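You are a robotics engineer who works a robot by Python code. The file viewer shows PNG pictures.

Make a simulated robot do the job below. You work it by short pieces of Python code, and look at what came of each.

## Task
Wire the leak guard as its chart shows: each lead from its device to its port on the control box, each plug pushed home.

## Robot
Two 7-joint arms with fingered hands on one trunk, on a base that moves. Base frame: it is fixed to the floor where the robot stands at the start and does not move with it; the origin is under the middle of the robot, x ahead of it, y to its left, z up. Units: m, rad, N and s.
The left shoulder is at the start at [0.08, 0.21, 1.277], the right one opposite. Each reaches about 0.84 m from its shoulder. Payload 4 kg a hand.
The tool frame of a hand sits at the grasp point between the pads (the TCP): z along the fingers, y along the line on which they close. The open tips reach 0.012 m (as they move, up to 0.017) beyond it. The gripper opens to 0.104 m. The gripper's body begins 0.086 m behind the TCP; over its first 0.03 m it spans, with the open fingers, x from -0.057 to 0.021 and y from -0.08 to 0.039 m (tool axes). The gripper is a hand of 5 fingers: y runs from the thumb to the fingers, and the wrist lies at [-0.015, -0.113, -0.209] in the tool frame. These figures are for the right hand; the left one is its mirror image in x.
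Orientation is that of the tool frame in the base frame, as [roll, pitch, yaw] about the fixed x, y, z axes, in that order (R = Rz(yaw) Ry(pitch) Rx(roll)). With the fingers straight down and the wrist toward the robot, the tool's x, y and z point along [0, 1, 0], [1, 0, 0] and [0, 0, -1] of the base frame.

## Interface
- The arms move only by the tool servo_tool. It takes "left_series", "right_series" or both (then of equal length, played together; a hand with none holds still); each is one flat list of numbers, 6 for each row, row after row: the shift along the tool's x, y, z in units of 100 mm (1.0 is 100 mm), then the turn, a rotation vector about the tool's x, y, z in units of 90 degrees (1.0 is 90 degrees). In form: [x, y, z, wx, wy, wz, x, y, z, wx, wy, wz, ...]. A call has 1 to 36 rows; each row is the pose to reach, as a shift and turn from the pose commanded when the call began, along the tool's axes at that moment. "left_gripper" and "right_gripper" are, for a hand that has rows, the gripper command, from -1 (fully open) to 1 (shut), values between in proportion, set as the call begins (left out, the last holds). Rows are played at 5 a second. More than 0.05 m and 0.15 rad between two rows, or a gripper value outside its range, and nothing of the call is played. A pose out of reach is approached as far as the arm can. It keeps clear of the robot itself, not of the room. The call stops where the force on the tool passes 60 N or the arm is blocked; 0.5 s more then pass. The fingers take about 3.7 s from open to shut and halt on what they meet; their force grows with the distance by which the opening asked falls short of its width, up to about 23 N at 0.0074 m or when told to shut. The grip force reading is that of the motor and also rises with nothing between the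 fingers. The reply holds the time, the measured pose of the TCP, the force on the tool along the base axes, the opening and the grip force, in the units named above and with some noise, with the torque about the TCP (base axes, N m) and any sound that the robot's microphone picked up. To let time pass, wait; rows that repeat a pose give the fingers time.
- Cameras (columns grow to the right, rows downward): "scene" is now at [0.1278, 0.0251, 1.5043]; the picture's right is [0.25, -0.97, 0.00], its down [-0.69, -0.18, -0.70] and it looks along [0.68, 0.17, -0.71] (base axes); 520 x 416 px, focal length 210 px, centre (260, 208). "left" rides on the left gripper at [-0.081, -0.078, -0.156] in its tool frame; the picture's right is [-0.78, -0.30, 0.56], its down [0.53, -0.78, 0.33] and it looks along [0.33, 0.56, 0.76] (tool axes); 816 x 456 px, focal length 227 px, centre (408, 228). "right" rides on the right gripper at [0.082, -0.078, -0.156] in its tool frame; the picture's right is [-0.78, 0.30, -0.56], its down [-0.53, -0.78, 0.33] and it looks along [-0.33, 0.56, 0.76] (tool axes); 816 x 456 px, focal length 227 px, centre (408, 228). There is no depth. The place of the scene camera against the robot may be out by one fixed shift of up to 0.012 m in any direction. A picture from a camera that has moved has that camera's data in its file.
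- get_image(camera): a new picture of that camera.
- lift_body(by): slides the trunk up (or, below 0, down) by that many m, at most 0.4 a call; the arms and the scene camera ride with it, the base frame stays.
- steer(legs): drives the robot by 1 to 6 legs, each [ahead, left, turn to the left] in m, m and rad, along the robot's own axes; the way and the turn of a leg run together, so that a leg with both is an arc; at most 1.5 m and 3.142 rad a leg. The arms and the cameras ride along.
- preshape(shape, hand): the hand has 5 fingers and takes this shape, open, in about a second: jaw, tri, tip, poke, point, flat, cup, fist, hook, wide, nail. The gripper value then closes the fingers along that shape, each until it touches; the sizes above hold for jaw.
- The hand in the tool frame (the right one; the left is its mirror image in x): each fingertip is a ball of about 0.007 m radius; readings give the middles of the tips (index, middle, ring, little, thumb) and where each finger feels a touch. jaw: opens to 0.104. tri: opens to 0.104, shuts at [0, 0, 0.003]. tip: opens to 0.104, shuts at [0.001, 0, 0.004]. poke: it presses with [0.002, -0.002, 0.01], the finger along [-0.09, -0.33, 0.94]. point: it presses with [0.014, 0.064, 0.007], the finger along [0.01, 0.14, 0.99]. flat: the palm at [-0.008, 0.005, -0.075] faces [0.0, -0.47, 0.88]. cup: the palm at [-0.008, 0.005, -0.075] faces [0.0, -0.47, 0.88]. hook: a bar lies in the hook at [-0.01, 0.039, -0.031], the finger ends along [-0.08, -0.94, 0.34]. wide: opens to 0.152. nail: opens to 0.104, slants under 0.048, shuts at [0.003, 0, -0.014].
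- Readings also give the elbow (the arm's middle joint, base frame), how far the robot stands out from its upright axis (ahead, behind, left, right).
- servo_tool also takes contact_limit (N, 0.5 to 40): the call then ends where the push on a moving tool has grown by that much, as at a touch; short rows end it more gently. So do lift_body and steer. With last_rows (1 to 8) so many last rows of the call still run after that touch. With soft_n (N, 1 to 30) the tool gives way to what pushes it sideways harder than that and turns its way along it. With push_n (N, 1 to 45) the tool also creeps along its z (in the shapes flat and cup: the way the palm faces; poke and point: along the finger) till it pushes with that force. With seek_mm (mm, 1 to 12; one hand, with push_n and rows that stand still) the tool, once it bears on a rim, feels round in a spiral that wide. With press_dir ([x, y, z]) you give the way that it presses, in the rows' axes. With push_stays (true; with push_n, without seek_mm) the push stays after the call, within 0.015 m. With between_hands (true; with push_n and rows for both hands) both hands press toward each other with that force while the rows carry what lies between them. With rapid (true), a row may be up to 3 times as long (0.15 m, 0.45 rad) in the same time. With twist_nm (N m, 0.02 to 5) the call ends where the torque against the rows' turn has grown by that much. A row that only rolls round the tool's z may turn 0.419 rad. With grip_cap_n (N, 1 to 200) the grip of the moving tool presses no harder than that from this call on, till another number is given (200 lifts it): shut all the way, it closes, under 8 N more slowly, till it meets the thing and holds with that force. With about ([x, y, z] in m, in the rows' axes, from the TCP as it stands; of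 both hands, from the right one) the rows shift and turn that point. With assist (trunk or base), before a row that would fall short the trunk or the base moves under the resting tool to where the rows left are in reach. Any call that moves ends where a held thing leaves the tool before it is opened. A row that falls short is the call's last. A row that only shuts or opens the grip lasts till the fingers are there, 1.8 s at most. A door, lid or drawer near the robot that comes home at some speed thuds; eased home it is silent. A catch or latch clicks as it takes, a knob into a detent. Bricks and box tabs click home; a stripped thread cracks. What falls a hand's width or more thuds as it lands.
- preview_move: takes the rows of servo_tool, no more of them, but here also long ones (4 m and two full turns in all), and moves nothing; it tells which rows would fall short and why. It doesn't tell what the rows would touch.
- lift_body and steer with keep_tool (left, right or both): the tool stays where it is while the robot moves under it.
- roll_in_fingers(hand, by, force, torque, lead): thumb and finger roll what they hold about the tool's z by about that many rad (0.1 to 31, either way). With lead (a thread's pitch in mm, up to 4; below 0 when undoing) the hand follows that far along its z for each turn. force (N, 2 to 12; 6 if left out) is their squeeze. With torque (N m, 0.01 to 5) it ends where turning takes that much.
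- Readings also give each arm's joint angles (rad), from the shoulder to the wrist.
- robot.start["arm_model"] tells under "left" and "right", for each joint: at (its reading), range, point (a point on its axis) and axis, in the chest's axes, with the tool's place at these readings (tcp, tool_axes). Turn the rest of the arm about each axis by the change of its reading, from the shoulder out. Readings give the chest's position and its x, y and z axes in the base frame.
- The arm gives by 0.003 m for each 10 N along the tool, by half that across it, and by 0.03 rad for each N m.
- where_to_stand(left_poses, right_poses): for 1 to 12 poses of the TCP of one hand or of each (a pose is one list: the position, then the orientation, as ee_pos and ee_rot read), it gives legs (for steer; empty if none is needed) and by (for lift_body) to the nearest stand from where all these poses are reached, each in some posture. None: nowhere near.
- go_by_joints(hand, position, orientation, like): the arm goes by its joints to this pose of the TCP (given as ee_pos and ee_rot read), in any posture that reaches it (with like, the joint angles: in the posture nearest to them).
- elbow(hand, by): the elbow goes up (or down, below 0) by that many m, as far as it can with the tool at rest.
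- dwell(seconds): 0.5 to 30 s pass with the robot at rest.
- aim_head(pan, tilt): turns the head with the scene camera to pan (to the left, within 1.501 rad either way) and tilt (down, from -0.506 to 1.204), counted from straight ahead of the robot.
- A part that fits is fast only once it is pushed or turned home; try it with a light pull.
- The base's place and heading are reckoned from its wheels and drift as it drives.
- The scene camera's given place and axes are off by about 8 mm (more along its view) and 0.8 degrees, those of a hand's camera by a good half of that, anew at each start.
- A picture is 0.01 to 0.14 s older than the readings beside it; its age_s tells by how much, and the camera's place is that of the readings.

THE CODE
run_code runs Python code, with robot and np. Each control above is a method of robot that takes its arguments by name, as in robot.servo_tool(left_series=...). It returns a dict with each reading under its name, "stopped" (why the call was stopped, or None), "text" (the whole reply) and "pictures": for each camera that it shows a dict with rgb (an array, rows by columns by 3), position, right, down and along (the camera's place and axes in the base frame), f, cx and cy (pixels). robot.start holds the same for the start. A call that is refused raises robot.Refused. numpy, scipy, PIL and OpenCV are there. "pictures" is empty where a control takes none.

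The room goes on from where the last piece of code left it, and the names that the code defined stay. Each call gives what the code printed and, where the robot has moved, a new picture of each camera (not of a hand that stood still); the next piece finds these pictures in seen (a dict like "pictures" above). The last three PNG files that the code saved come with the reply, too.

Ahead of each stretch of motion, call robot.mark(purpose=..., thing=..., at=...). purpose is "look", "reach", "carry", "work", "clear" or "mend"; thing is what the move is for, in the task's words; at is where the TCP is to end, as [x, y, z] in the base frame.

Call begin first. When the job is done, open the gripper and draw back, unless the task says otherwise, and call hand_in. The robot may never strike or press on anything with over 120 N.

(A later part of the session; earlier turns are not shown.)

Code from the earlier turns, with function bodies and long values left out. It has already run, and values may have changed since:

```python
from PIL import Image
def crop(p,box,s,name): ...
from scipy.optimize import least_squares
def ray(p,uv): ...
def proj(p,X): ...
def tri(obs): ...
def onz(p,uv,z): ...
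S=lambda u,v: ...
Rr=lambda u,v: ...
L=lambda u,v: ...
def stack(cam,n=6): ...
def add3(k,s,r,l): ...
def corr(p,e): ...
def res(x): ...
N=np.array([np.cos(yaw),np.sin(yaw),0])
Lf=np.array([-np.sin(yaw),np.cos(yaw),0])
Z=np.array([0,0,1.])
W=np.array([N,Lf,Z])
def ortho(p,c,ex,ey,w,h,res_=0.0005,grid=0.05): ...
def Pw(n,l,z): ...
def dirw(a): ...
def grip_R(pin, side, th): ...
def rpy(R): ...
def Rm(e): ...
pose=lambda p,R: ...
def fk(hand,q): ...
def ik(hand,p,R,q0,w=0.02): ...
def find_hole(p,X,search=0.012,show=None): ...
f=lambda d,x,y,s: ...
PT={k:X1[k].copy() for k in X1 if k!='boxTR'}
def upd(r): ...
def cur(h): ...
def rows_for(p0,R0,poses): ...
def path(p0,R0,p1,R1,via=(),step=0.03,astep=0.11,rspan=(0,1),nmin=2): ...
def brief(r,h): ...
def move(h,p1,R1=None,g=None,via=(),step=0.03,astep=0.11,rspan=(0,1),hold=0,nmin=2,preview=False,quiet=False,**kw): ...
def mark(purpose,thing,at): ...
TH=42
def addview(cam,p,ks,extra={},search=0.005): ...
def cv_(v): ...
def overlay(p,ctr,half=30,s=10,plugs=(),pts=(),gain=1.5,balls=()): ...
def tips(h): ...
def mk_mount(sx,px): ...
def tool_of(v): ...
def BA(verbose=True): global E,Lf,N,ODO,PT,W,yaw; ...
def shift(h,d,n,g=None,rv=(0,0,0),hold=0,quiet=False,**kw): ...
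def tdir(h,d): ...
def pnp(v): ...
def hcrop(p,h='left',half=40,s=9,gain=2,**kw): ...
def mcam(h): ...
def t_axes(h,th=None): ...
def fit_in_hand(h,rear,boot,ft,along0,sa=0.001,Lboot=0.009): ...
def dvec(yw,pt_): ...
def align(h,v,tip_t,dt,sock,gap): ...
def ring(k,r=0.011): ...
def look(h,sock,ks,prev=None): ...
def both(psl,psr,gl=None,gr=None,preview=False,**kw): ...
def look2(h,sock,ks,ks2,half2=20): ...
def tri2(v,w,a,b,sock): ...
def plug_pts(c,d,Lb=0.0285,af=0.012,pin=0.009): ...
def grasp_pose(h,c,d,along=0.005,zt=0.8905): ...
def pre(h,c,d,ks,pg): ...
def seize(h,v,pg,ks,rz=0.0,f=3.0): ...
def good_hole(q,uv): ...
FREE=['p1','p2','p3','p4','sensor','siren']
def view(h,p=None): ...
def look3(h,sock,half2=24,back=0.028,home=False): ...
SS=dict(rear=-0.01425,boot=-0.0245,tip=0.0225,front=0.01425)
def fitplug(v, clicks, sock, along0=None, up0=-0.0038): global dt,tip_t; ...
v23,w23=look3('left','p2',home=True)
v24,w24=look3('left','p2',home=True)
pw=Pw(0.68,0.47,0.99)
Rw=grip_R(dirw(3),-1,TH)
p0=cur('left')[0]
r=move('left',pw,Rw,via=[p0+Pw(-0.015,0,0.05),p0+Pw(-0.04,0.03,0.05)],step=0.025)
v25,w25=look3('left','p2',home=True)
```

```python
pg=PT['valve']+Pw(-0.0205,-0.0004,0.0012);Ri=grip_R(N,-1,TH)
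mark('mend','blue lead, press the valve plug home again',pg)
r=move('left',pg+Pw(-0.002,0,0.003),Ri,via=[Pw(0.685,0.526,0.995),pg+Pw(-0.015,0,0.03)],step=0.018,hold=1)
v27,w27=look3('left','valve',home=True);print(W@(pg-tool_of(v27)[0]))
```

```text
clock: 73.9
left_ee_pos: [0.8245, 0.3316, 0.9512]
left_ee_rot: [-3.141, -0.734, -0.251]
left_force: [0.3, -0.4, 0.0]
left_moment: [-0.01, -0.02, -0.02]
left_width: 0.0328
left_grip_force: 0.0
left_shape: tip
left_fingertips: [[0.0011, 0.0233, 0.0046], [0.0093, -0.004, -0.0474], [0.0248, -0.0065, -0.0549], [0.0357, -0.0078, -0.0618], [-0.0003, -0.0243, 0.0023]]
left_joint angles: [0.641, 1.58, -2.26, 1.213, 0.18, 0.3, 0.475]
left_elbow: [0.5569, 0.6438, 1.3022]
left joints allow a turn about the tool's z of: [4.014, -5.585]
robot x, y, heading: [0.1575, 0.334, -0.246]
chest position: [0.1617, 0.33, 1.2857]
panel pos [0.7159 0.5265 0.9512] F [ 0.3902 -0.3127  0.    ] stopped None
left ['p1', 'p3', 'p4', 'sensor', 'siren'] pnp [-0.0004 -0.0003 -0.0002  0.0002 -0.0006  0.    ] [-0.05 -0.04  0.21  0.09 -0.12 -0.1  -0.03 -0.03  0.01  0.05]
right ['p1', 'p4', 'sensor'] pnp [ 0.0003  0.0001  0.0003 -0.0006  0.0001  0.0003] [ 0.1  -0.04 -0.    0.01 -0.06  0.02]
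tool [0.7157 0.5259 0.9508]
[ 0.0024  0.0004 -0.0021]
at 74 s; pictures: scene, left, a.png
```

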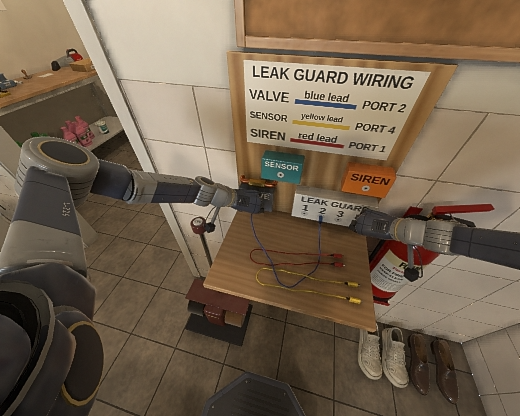

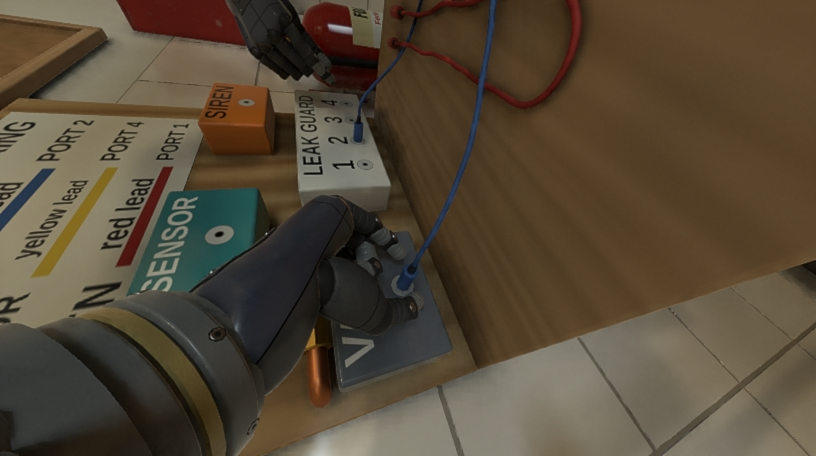

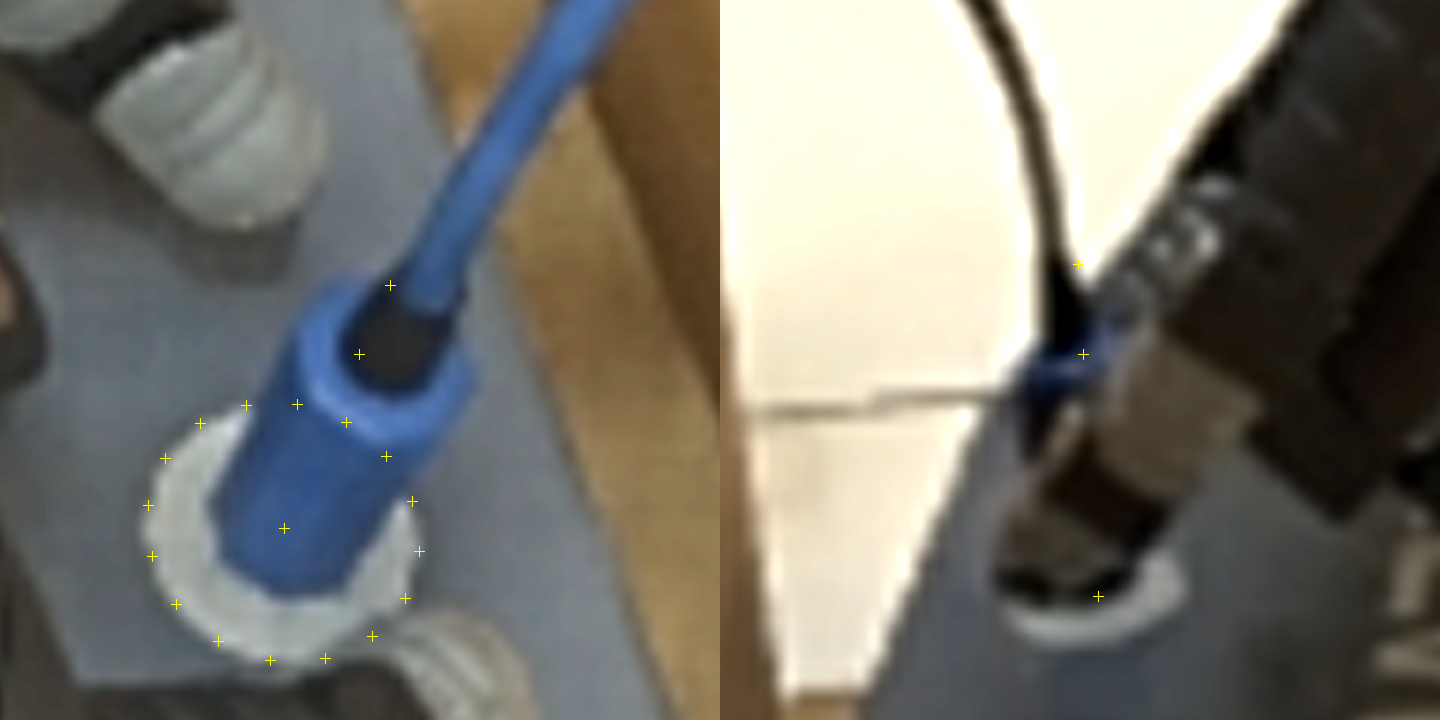

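```python
r=shift('left',Pw(0.002,0.0002,-0.0018),2,g=1.0,hold=5)
r=shift('left',Pw(0,0.003,0.0003),8,push_n=15.0,press_dir=tdir('left',N))
v28,w28=look3('left','valve',home=True)
```

```text
clock: 75.8
left_ee_pos: [0.8269, 0.331, 0.9508]
left_ee_rot: [-3.141, -0.734, -0.251]
left_force: [1.2, -0.7, -0.3]
left_mean force: [0.46, -0.13, 0.01]
left_moment: [0.0, 0.03, 0.03]
left_width: 0.007
left_grip_force: 22.6
left_shape: tip
left_fingertips: [[-0.0007, 0.008, 0.0039], [0.0092, -0.003, -0.0528], [0.0252, -0.0078, -0.0607], [0.036, -0.0072, -0.0667], [-0.0006, -0.013, 0.0038]]
left_touch: [[-0.0011, 0.0054, 0.0034], -, -, -, [-0.0005, -0.0084, 0.0035]]
left_joint angles: [0.634, 1.574, -2.26, 1.199, 0.18, 0.305, 0.476]
left_elbow: [0.557, 0.6428, 1.2972]
left joints allow a turn about the tool's z of: [4.014, -5.411]
robot x, y, heading: [0.1575, 0.334, -0.246]
chest position: [0.1618, 0.3298, 1.2857]
panel pos [0.7184 0.5266 0.9508] F [ 1.3365 -0.379  -0.3   ] stopped None
clock: 77.6
left_ee_pos: [0.8291, 0.3289, 0.9498]
left_ee_rot: [3.139, -0.724, -0.256]
left_force: [-16.1, 3.6, 2.8]
left_moment: [0.01, 0.03, 0.0]
left_width: 0.0075
left_grip_force: 23.2
left_shape: tip
left_fingertips: [[-0.0007, 0.008, 0.0039], [0.0094, -0.0021, -0.0593], [0.0253, -0.0043, -0.0647], [0.0367, -0.0048, -0.0715], [-0.0023, -0.014, 0.0028]]
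left_touch: [[-0.0023, 0.005, 0.0044], -, -, -, [-0.0028, -0.0078, 0.0034]]
left_joint angles: [0.607, 1.573, -2.274, 1.148, 0.182, 0.349, 0.496]
left_elbow: [0.5625, 0.6356, 1.3001]
left joints allow a turn about the tool's z of: [4.014, -5.061]
robot x, y, heading: [0.1575, 0.334, -0.246]
chest position: [0.1579, 0.3303, 1.2853]
panel pos [0.721  0.5251 0.9498] F [-16.4892  -0.5242   2.8   ] stopped None
left ['p1', 'p4', 'sensor', 'siren'] pnp [ 0.0001 -0.0001  0.0009 -0.0005  0.0008 -0.0009] [-0.02 -0.01 -0.04  0.    0.03 -0.02  0.01  0.03]
right ['p1', 'p4', 'sensor'] pnp [ 0.0001 -0.0006  0.0006  0.0007 -0.0008 -0.0006] [ 0.09 -0.02  0.01 -0.02 -0.09  0.  ]
tool [0.722  0.525  0.9501]
at 78 s; pictures: scene, left, a.png
```

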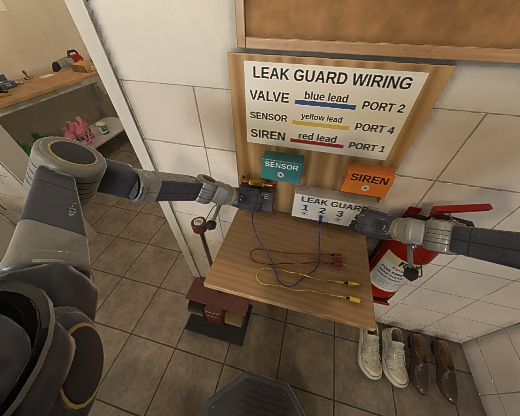

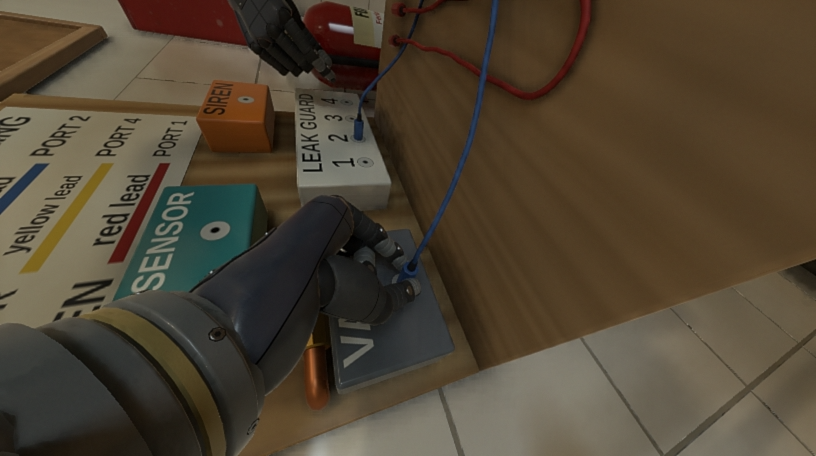

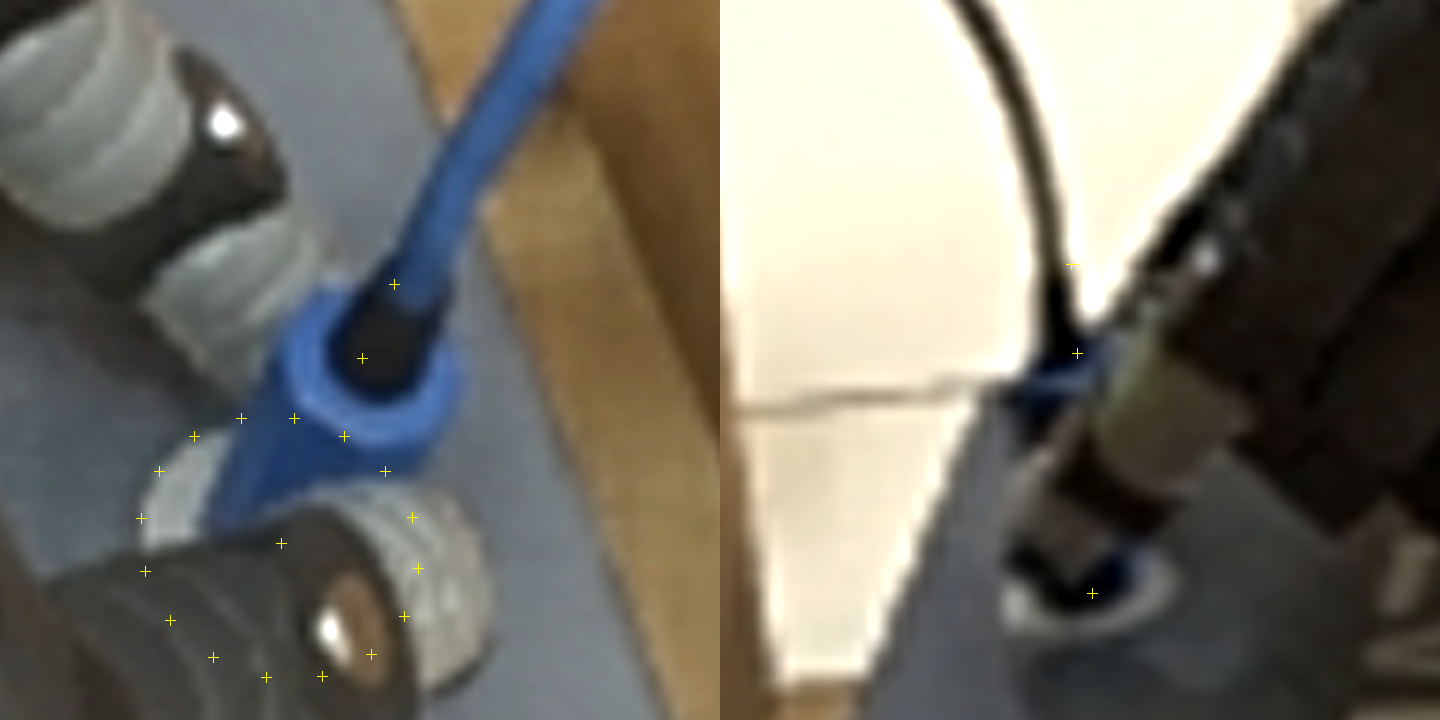

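```python
tri2(v28,w28,(371,366),(1058,368),'valve')
r=shift('left',Pw(0,0.0003,0.0022),4,hold=1,push_n=16.0,press_dir=tdir('left',N))
v29,w29=look3('left','valve',home=True);import shutil;shutil.move('a.png','b.png')
r=shift('left',Pw(-0.011,-0.003,-0.0012),4,quiet=True);print(W@r['left_force'],W@cur('left')[0],r.get('heard'))
r=shift('left',[0,0,0],6,push_n=3.0,press_dir=tdir('left',-N))
v30,w30=look3('left','valve',home=True)
```

```text
[-0.0274 -0.0002 -0.0018] [[0.7, -0.3], [0.3, 0.1]]
clock: 79.0
left_ee_pos: [0.8289, 0.3296, 0.9517]
left_ee_rot: [3.136, -0.721, -0.256]
left_force: [-14.0, 2.1, 1.8]
left_moment: [-0.02, 0.06, 0.01]
left_width: 0.007
left_grip_force: 23.2
left_shape: tip
left_fingertips: [[-0.0017, 0.0088, 0.0037], [0.0094, -0.0021, -0.0593], [0.0253, -0.0043, -0.0647], [0.0367, -0.0048, -0.0715], [-0.0023, -0.014, 0.0028]]
left_touch: [[-0.002, 0.0061, 0.0037], -, -, -, [-0.0023, -0.0081, 0.0023]]
left_joint angles: [0.607, 1.576, -2.276, 1.148, 0.182, 0.354, 0.501]
left_elbow: [0.5615, 0.6337, 1.3017]
left joints allow a turn about the tool's z of: [4.014, -5.061]
robot x, y, heading: [0.1575, 0.334, -0.246]
chest position: [0.1581, 0.3303, 1.2853]
panel pos [0.7207 0.5257 0.9517] F [-14.0818  -1.4538   1.8   ] stopped None
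left ['p1', 'p4', 'sensor', 'siren'] pnp [-0.     -0.0001  0.0008 -0.0002  0.0005 -0.0007] [-0.06  0.01 -0.03 -0.01  0.03 -0.01  0.03  0.02]
right ['p1', 'p4', 'sensor'] pnp [ 0.0001 -0.0006  0.0005  0.0007 -0.0008 -0.0006] [ 0.09 -0.03  0.01 -0.01 -0.09  0.01]
tool [0.7221 0.5254 0.9511]
[-2.1695  1.6103  1.5   ] [0.7202 0.526  0.951 ] None
clock: 81.5
left_ee_pos: [0.8267, 0.3313, 0.951]
left_ee_rot: [-3.139, -0.733, -0.249]
left_force: [3.4, -0.6, 0.4]
left_mean force: [2.59, -0.45, 0.18]
left_moment: [-0.02, 0.02, 0.04]
left_width: 0.007
left_grip_force: 23.1
left_shape: tip
left_fingertips: [[-0.0008, 0.0104, 0.0043], [0.0094, -0.0021, -0.0593], [0.0253, -0.0043, -0.0647], [0.0367, -0.0048, -0.0715], [0.0018, -0.0125, 0.0024]]
left_touch: [[-0.0007, 0.0067, 0.0041], -, -, -, [0.0007, -0.0078, 0.0025]]
left_joint angles: [0.635, 1.576, -2.258, 1.201, 0.175, 0.304, 0.48]
left_elbow: [0.5538, 0.645, 1.2988]
left joints allow a turn about the tool's z of: [4.014, -5.411]
robot x, y, heading: [0.1575, 0.334, -0.246]
chest position: [0.1626, 0.3292, 1.2855]
panel pos [0.7181 0.5268 0.951 ] F [3.4423 0.2659 0.4   ] stopped None
left ['p1', 'p3', 'p4', 'sensor', 'siren'] pnp [-0.0003  0.0002  0.0001 -0.0007  0.0001 -0.0011] [-0.05  0.    0.22  0.03 -0.18 -0.09 -0.02 -0.01  0.03  0.07]
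right ['p1', 'p4', 'sensor'] pnp [-0.0002  0.0004 -0.0001 -0.0009 -0.0013 -0.0001] [ 0.09 -0.08 -0.03  0.07 -0.06  0.01]
tool [0.7191 0.5264 0.9497]
at 82 s; pictures: scene, b.png, a.png
```

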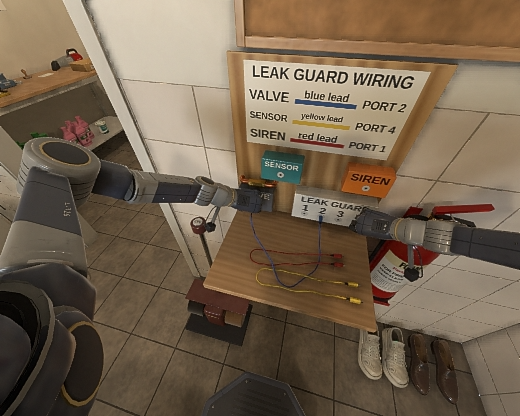

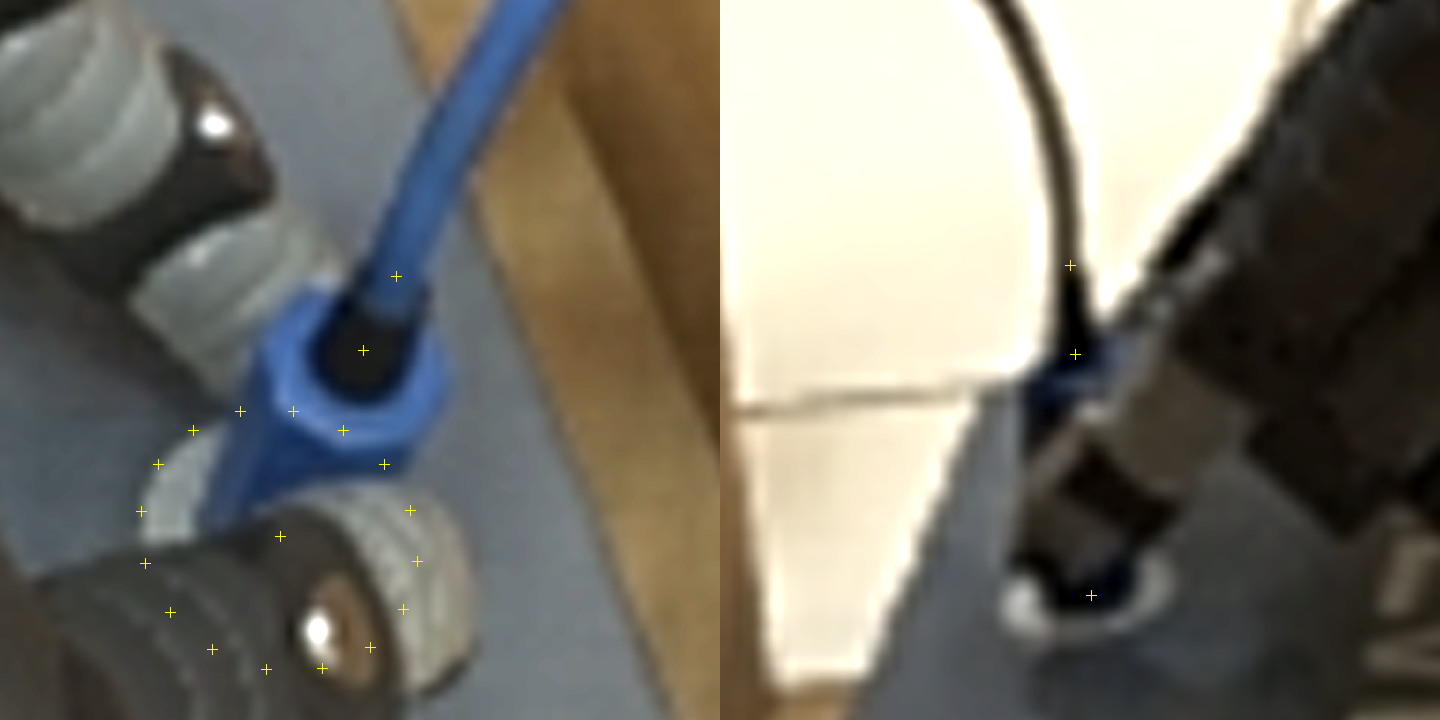

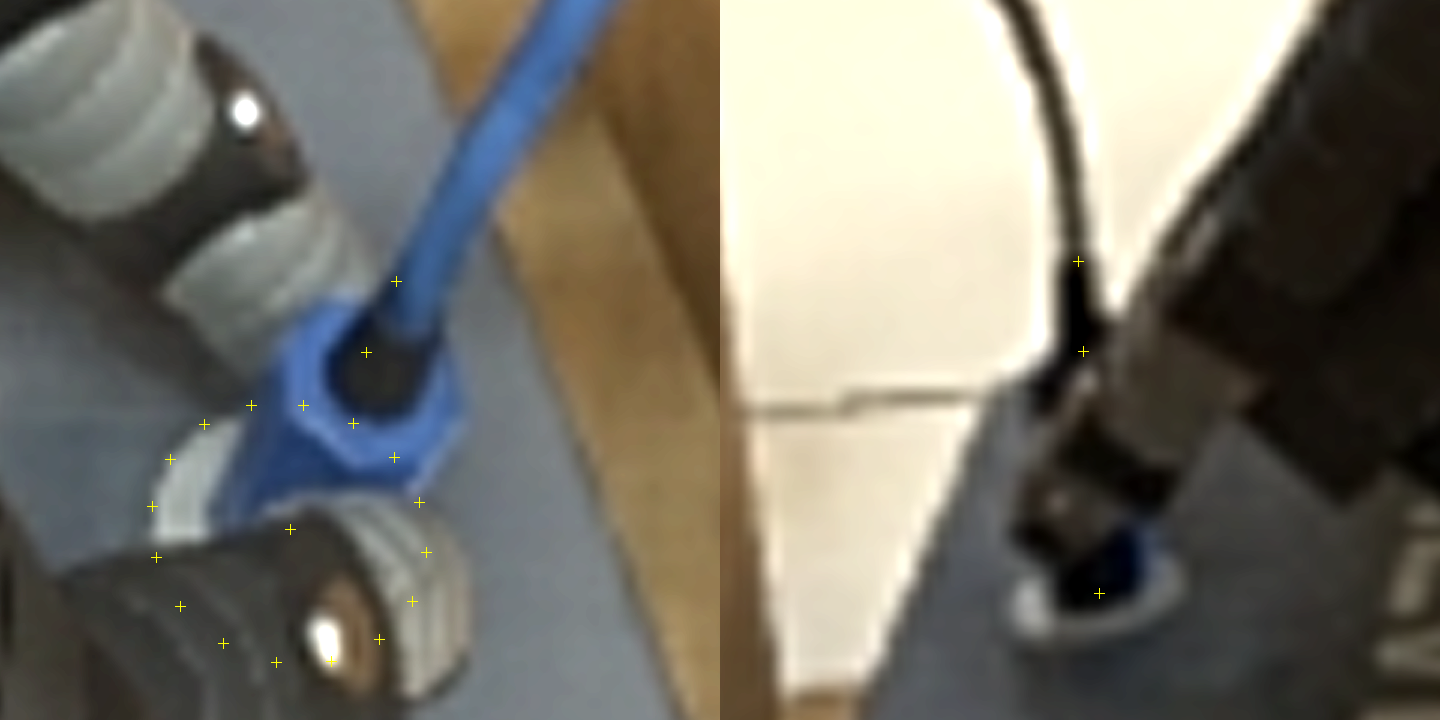

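```python
pw=Pw(0.68,0.50,1.0);Rw=grip_R(dirw(3),-1,TH)
mark('clear','blue lead',pw)
r=shift('left',Pw(0.003,-0.0005,0.0005),1,g=0.35,hold=3,quiet=True);print(r['left_width'],r['left_force'],r.get('left_touch'),r['stopped'])
p0=cur('left')[0]
r=move('left',pw,Rw,via=[p0+Pw(-0.012,0,0.04)],step=0.02)
v31,w31=look3('left','valve',home=True)
s31=view('scene')
Image.fromarray(ortho(cv_(s31),Pw(0.60,0.36,0.885),-Lf,-N,0.54,0.36,0.0005)).save('b.png')
pl=[(PT['redA'],dirw(-81)),(PT['redB'],dirw(-86)),(PT['yelA'],dirw(-93)),(PT['yelB'],dirw(-89))]
ims=[];oo=[]
for (c,d),hf in zip(pl[:3],(30,30,60)):
    a,o_=overlay(cv_(w31),c,hf,300//hf,[(c,d)],pts=[c-d*0.0245],gain=2);ims.append(a);oo.append(o_)
Image.fromarray(np.hstack(ims)).save('c.png')
```

```text
0.0347 [0.0, 0.2, -0.6] None None
clock: 84.4
left_ee_pos: [0.7813, 0.3127, 1.0029]
left_ee_rot: [-3.136, -0.731, -0.202]
left_force: [-1.1, 0.4, 0.2]
left_moment: [0.03, -0.04, -0.02]
left_width: 0.0348
left_grip_force: 0.1
left_shape: tip
left_fingertips: [[0.0, 0.0235, 0.0035], [0.0083, -0.0034, -0.0482], [0.0249, -0.0071, -0.0561], [0.036, -0.0096, -0.0622], [-0.0003, -0.025, 0.0032]]
left_joint angles: [0.677, 1.752, -2.234, 1.508, 0.222, 0.098, 0.567]
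left_elbow: [0.5441, 0.6533, 1.3516]
left joints allow a turn about the tool's z of: [0.175, -6.283]
robot x, y, heading: [0.1575, 0.334, -0.246]
chest position: [0.1616, 0.3286, 1.2862]
panel pos [0.6788 0.4975 1.0029] F [-1.165   0.1134  0.2   ] stopped None
left ['p1', 'p3', 'p4', 'siren'] pnp [ 0.0001 -0.0003  0.0001  0.0012  0.0008 -0.0004] [ 0.02  0.   -0.03 -0.04 -0.04 -0.03  0.06  0.03]
right ['p1', 'p4', 'sensor'] pnp [-0.0002  0.0004 -0.0001 -0.0009 -0.0013 -0.0002] [ 0.09 -0.07 -0.03  0.07 -0.06  0.01]
tool [0.6787 0.4982 1.0015]
scene ['p1', 'p3', 'sensor', 'siren'] pnp [-0.     -0.0001 -0.      0.0004 -0.     -0.0001] [ 0.02 -0.07  0.02  0.19 -0.02 -0.02 -0.03 -0.06]
at 84 s; pictures: scene, left, a.png, b.png, c.png
```

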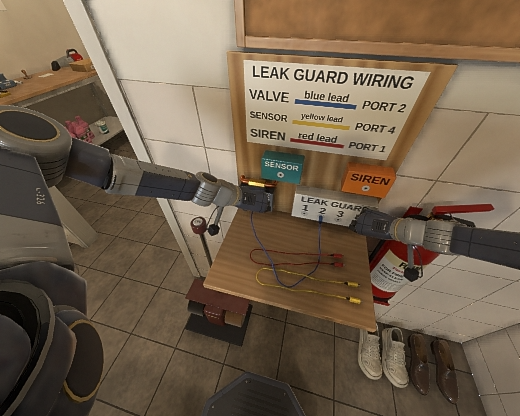

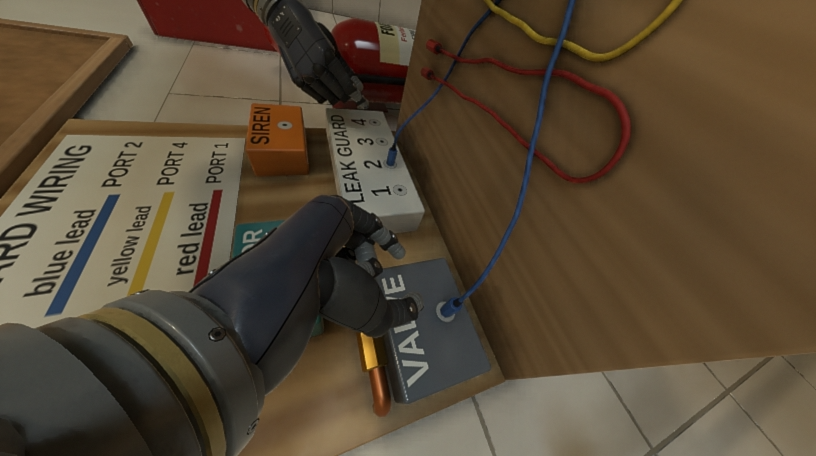

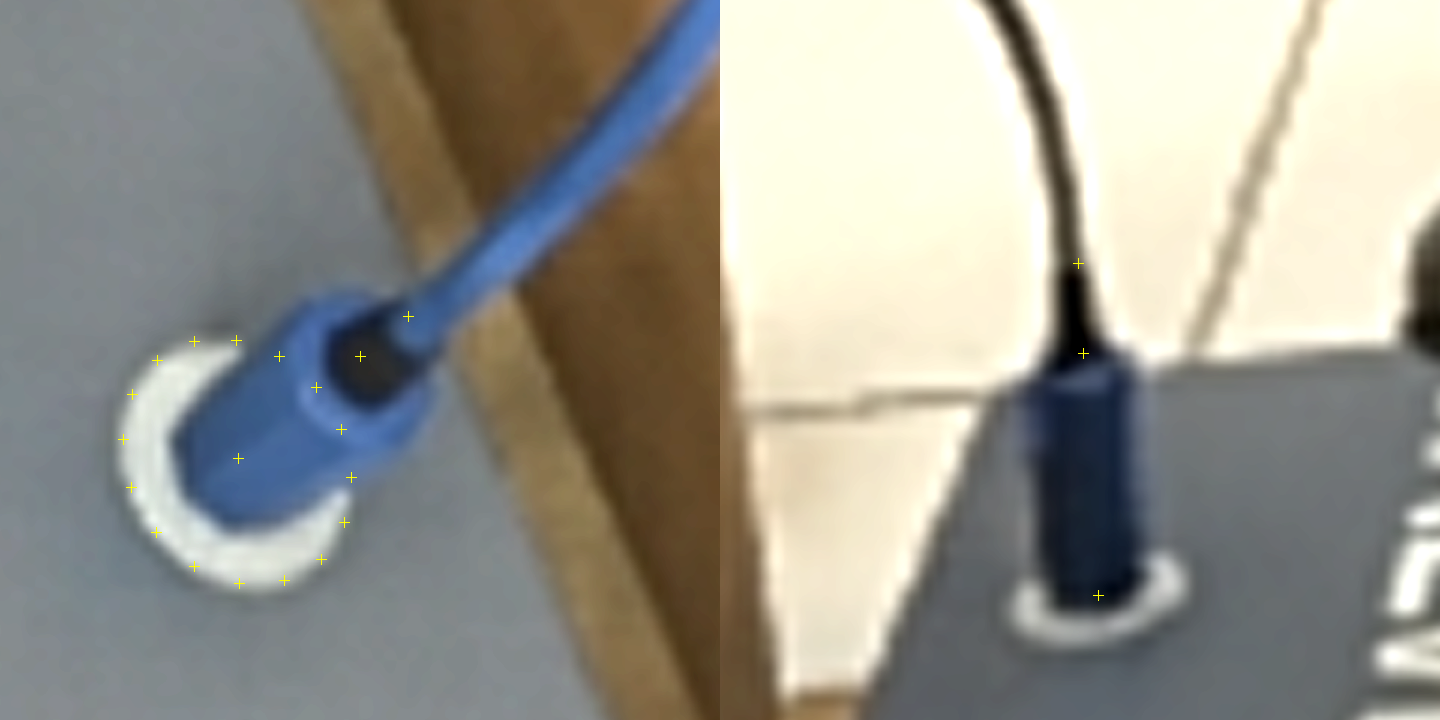

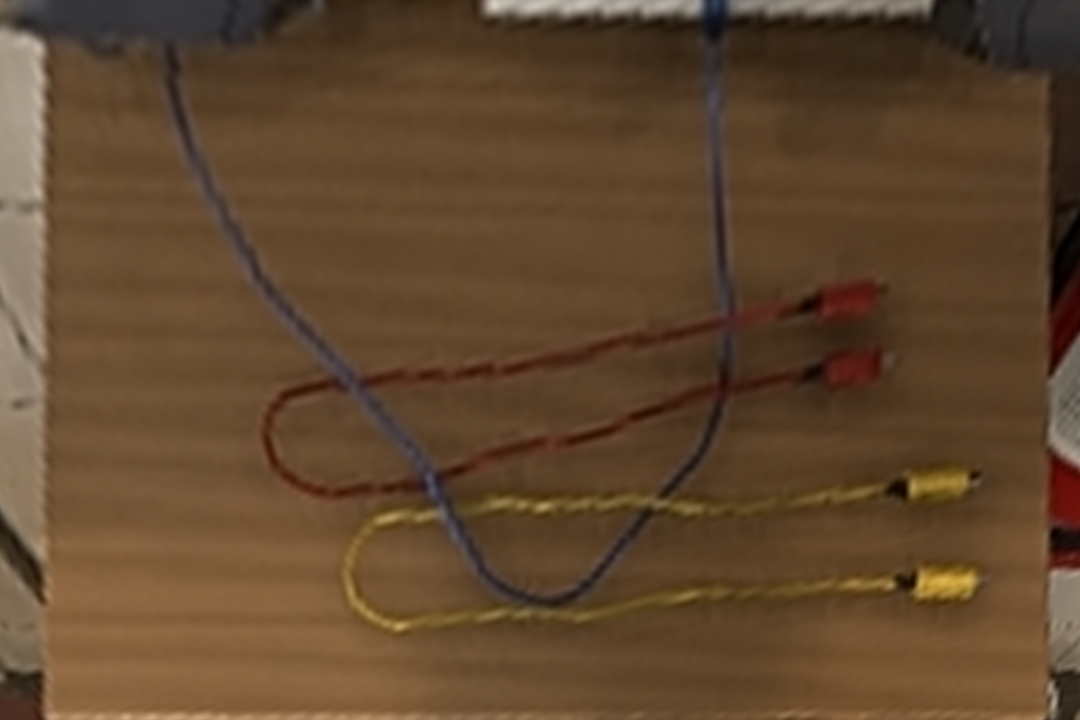

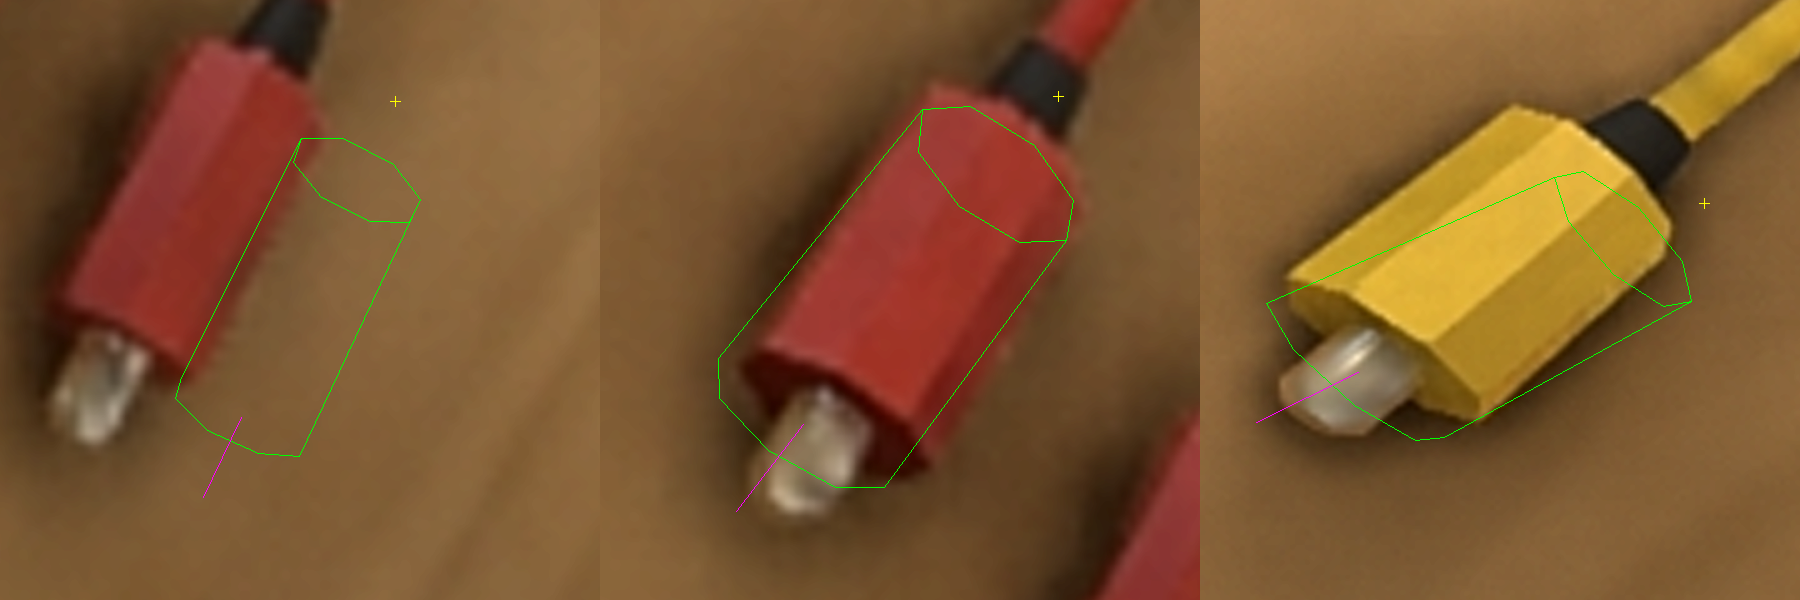

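```python
tri2(v31,w31,(365,369),(1082,366),'valve')
def shots(c,vs,halves,plugs=()):
    ims=[]
    for v,hf in zip(vs,halves):
        a,v['o']=overlay(cv_(v),c,hf,300//hf,plugs,pts=[c_-d_*0.0245 for c_,d_ in plugs],gain=1.9);v['s']=300//hf;v['xo']=600*len(ims);ims.append(a)
    Image.fromarray(np.hstack(ims)).save('a.png')
def fit_table(clicks,c0,a0):
    def get(x):return W.T@x[:3],W.T@dvec(*np.degrees(x[3:]))
    def f(x):
        C,D=get(x);r=[]
        for w,kind,uv in clicks:
            uv=np.array(w['o'])+(np.array(uv)-[w['xo'],0])/w['s'];q=cv_(w)
            r+=list((proj(q,C+D*dict(SS,mid=0)[kind])-uv)/0.5)
        return np.array(r+[(x[2]-0.8865)/0.001,x[4]/0.05])
    s=least_squares(f,list(W@c0)+[np.radians(a0),0],x_scale=[.001]*3+[.05]*2);print(s.x[:3],np.degrees(s.x[3:]),np.round(s.fun,1));return get(s.x)
shots(Pw(0.615,0.208,0.8865),[w31,v31,s31],[50,25,20],[(Pw(0.630,0.2055,0.8865),dirw(-81)),(Pw(0.596,0.204,0.8865),dirw(-82))])
```

```text
[-0.0273  0.0008 -0.0006] [[-0.2, 0.1], [-0.1, -0.1]]
at 84 s; pictures: a.png
```

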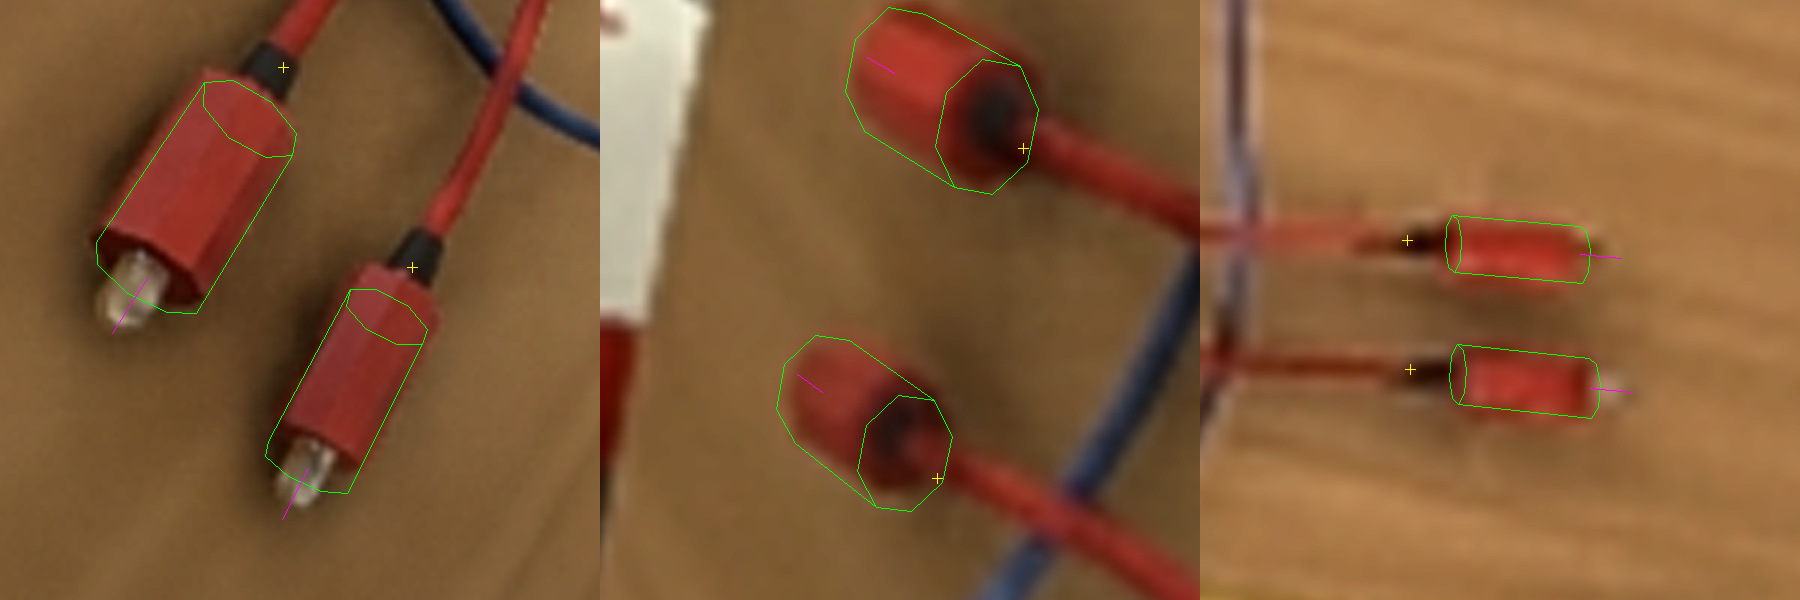

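```python
cRA,dRA=fit_table([(w31,'tip',(298,494)),(w31,'front',(313,455)),(w31,'boot',(430,240)),(v31,'rear',(898,433)),(v31,'boot',(925,452)),(v31,'mid',(866,414)),(s31,'mid',(1513,252))],Pw(0.630,0.2055,0.8865),-80)
cRB,dRB=fit_table([(w31,'tip',(120,314)),(w31,'front',(149,270)),(w31,'boot',(284,58)),(v31,'rear',(988,120)),(v31,'boot',(1027,140)),(v31,'mid',(944,93)),(s31,'mid',(1523,380))],Pw(0.596,0.204,0.8865),-80)
def flat(d):d=np.array([d[0],d[1],0]);return d/np.linalg.norm(d)
pg,Rg=grasp_pose('right',cRA,flat(dRA),along=0.004)
via=[Pw(0.65,0.16,0.985),pg+Pw(0,-0.015,0.075)]
move('right',pg+Z*0.02,Rg,via=via,rspan=(0.0,0.85),step=0.02,astep=0.12,preview=True)
```

```text
[0.6283 0.2081 0.8881] [-77.2582  -4.4124] [-1.7  1.4  1.6 -1.6 -1.1 -0.1  0.   0.6  0.1  0.2 -0.7  0.2 -0.9 -0.4  1.6 -1.5]
[0.5951 0.2049 0.887 ] [-82.1121   0.6499] [-0.6  1.   0.4 -0.9 -0.1 -0.2  0.3  0.2 -0.   0.4 -0.5 -0.1 -0.4  0.3  0.5  0.2]
17 every row is in reach
right fingertips at the last pose, as now bent (base frame): [[0.685, 0.043, 0.908], [0.657, 0.072, 0.952], [0.654, 0.065, 0.968], [0.652, 0.06, 0.981], [0.635, 0.045, 0.908]]
at 84 s; pictures: scene
```

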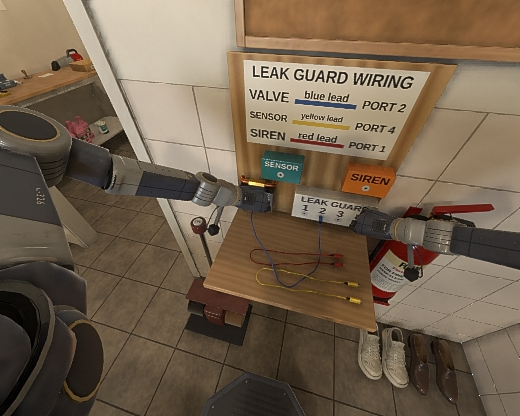

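```python
mark('reach','red lead, first plug',pg)
r=move('right',pg+Z*0.016,Rg,g=0.52,via=via,rspan=(0.0,0.85),step=0.02,astep=0.12,hold=1)
w32=view('right');v32=view('left')
print('goal-tool',W@(pg-tool_of(w32)[0]))
shots(cRA,[w32,v32],[30,25],[(cRA,dRA),(cRB,dRB)])
```

```text
clock: 88.7
right_ee_pos: [0.6597, 0.0489, 0.9071]
right_ee_rot: [-3.137, 0.732, 1.546]
right_force: [0.0, 0.6, -0.6]
right_moment: [-0.02, -0.03, 0.02]
right_width: 0.0235
right_grip_force: 0.2
right_shape: tip
right_fingertips: [[-0.0009, 0.0202, 0.0039], [-0.0085, -0.0044, -0.0468], [-0.0245, -0.0073, -0.0562], [-0.0363, -0.0078, -0.0617], [-0.0001, -0.0204, 0.0032]]
right_joint angles: [0.412, 0.929, -1.653, 1.435, 0.003, -1.513, 0.73]
right_elbow: [0.3642, -0.0521, 1.109]
right joints allow a turn about the tool's z of: [1.745, -2.269]
robot x, y, heading: [0.1575, 0.334, -0.246]
chest position: [0.1619, 0.3296, 1.2856]
panel pos [0.6267 0.2117 0.9071] F [-0.1495  0.5811 -0.6   ] stopped None
right ['p1', 'siren'] pnp [ 0.0001 -0.0004  0.0004  0.0014 -0.0019  0.0007] [ 0.04 -0.01 -0.05 -0.01]
left ['p1', 'p3', 'p4', 'siren'] pnp [ 0.0002 -0.0001 -0.      0.0011  0.0004  0.0002] [ 0.03  0.03 -0.   -0.01 -0.06 -0.04  0.04 -0.01]
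goal-tool [ 0.0005  0.0014 -0.0159]
at 89 s; pictures: scene, right, a.png
```

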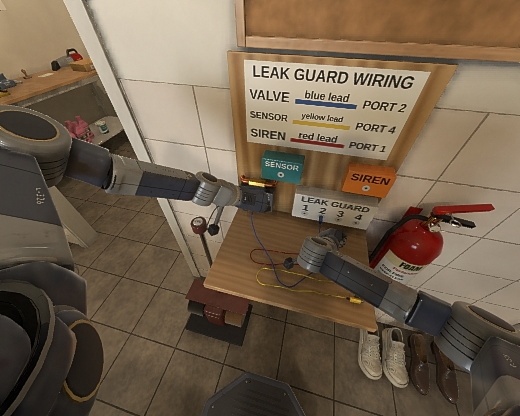

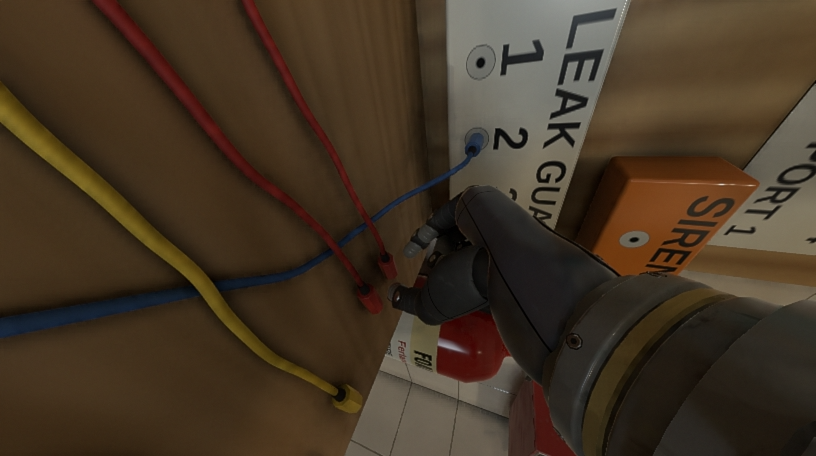

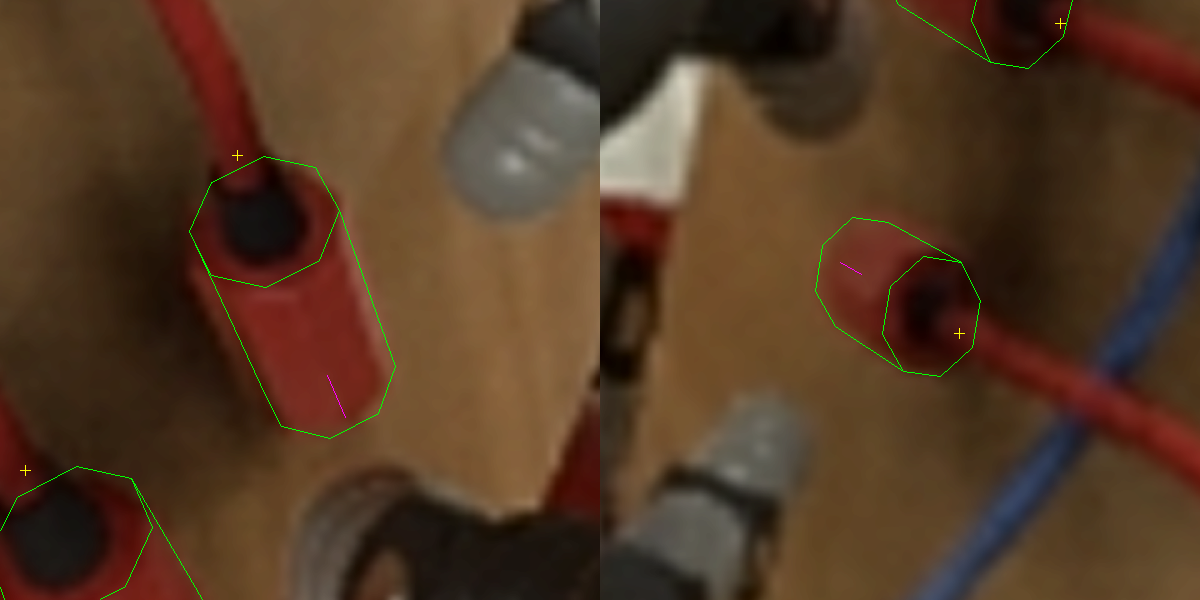

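```python
def seize(h,v,pg,rz=0.0,f=3.0,g=None,off=np.zeros(3)):
    pt,Rt=tool_of(v)
    r=shift(h,pg+off-pt+Z*0.0015,4,g=g,rv=Z*np.radians(rz),quiet=True,contact_limit=4.0);print(r['stopped'])
    r=shift(h,[0,0,0],3,push_n=f,press_dir=tdir(h,-Z),quiet=True);print(W@cur(h)[0],r[h+'_force'],r.get(h+'_touch'),r[h+'_width'])
    if cur(h)[0][2]<0.8935: r=shift(h,-off*0.8,2,g=1.0,hold=4,push_n=f,press_dir=tdir(h,-Z))
    w=view(h);a,w['o']=hcrop(w['p'],h,half=25,s=14,gain=2.5);w['s']=14
    Image.fromarray(a).save('a.png');return w
w33=seize('right',w32,pg,rz=-0.5,g=0.6,off=N*0.002)
pt,Rt=tool_of(w33);cH=t_axes('right').T@Rt.T@(cRA-pt);print(cH)
```

```text
None
[0.6304 0.2117 0.8901] [-1.0, 0.6, 3.6] [[0.0024, 0.0187, 0.0113], None, None, None, [0.0029, -0.0206, 0.0119]] 0.0213
clock: 93.1
right_ee_pos: [0.6619, 0.0496, 0.8922]
right_ee_rot: [3.134, 0.734, 1.532]
right_force: [1.4, -0.3, 2.9]
right_mean force: [0.92, -0.49, 3.38]
right_moment: [0.01, -0.05, -0.01]
right_width: 0.0068
right_grip_force: 22.4
right_shape: tip
right_fingertips: [[0.0012, 0.012, 0.0046], [-0.0079, -0.0028, -0.0575], [-0.0254, -0.0054, -0.0648], [-0.0373, -0.0062, -0.0696], [0.0002, -0.0102, 0.0029]]
right_touch: [[0.0009, 0.009, 0.005], -, -, -, [0.0003, -0.0053, 0.0016]]
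right_joint angles: [0.394, 0.911, -1.672, 1.386, -0.019, -1.485, 0.771]
right_elbow: [0.3625, -0.051, 1.1067]
right joints allow a turn about the tool's z of: [1.571, -2.269]
robot x, y, heading: [0.1575, 0.334, -0.246]
chest position: [0.1606, 0.3302, 1.2865]
panel pos [0.6287 0.2129 0.8922] F [1.4306 0.0582 2.9   ] stopped None
right ['p1', 'siren'] pnp [-0.0001 -0.0007  0.0002  0.0026 -0.0041  0.0007] [ 0.04 -0.02 -0.05 -0.  ]
[ 0.0034 -0.0013 -0.003 ]
at 93 s; pictures: scene, right, a.png
```

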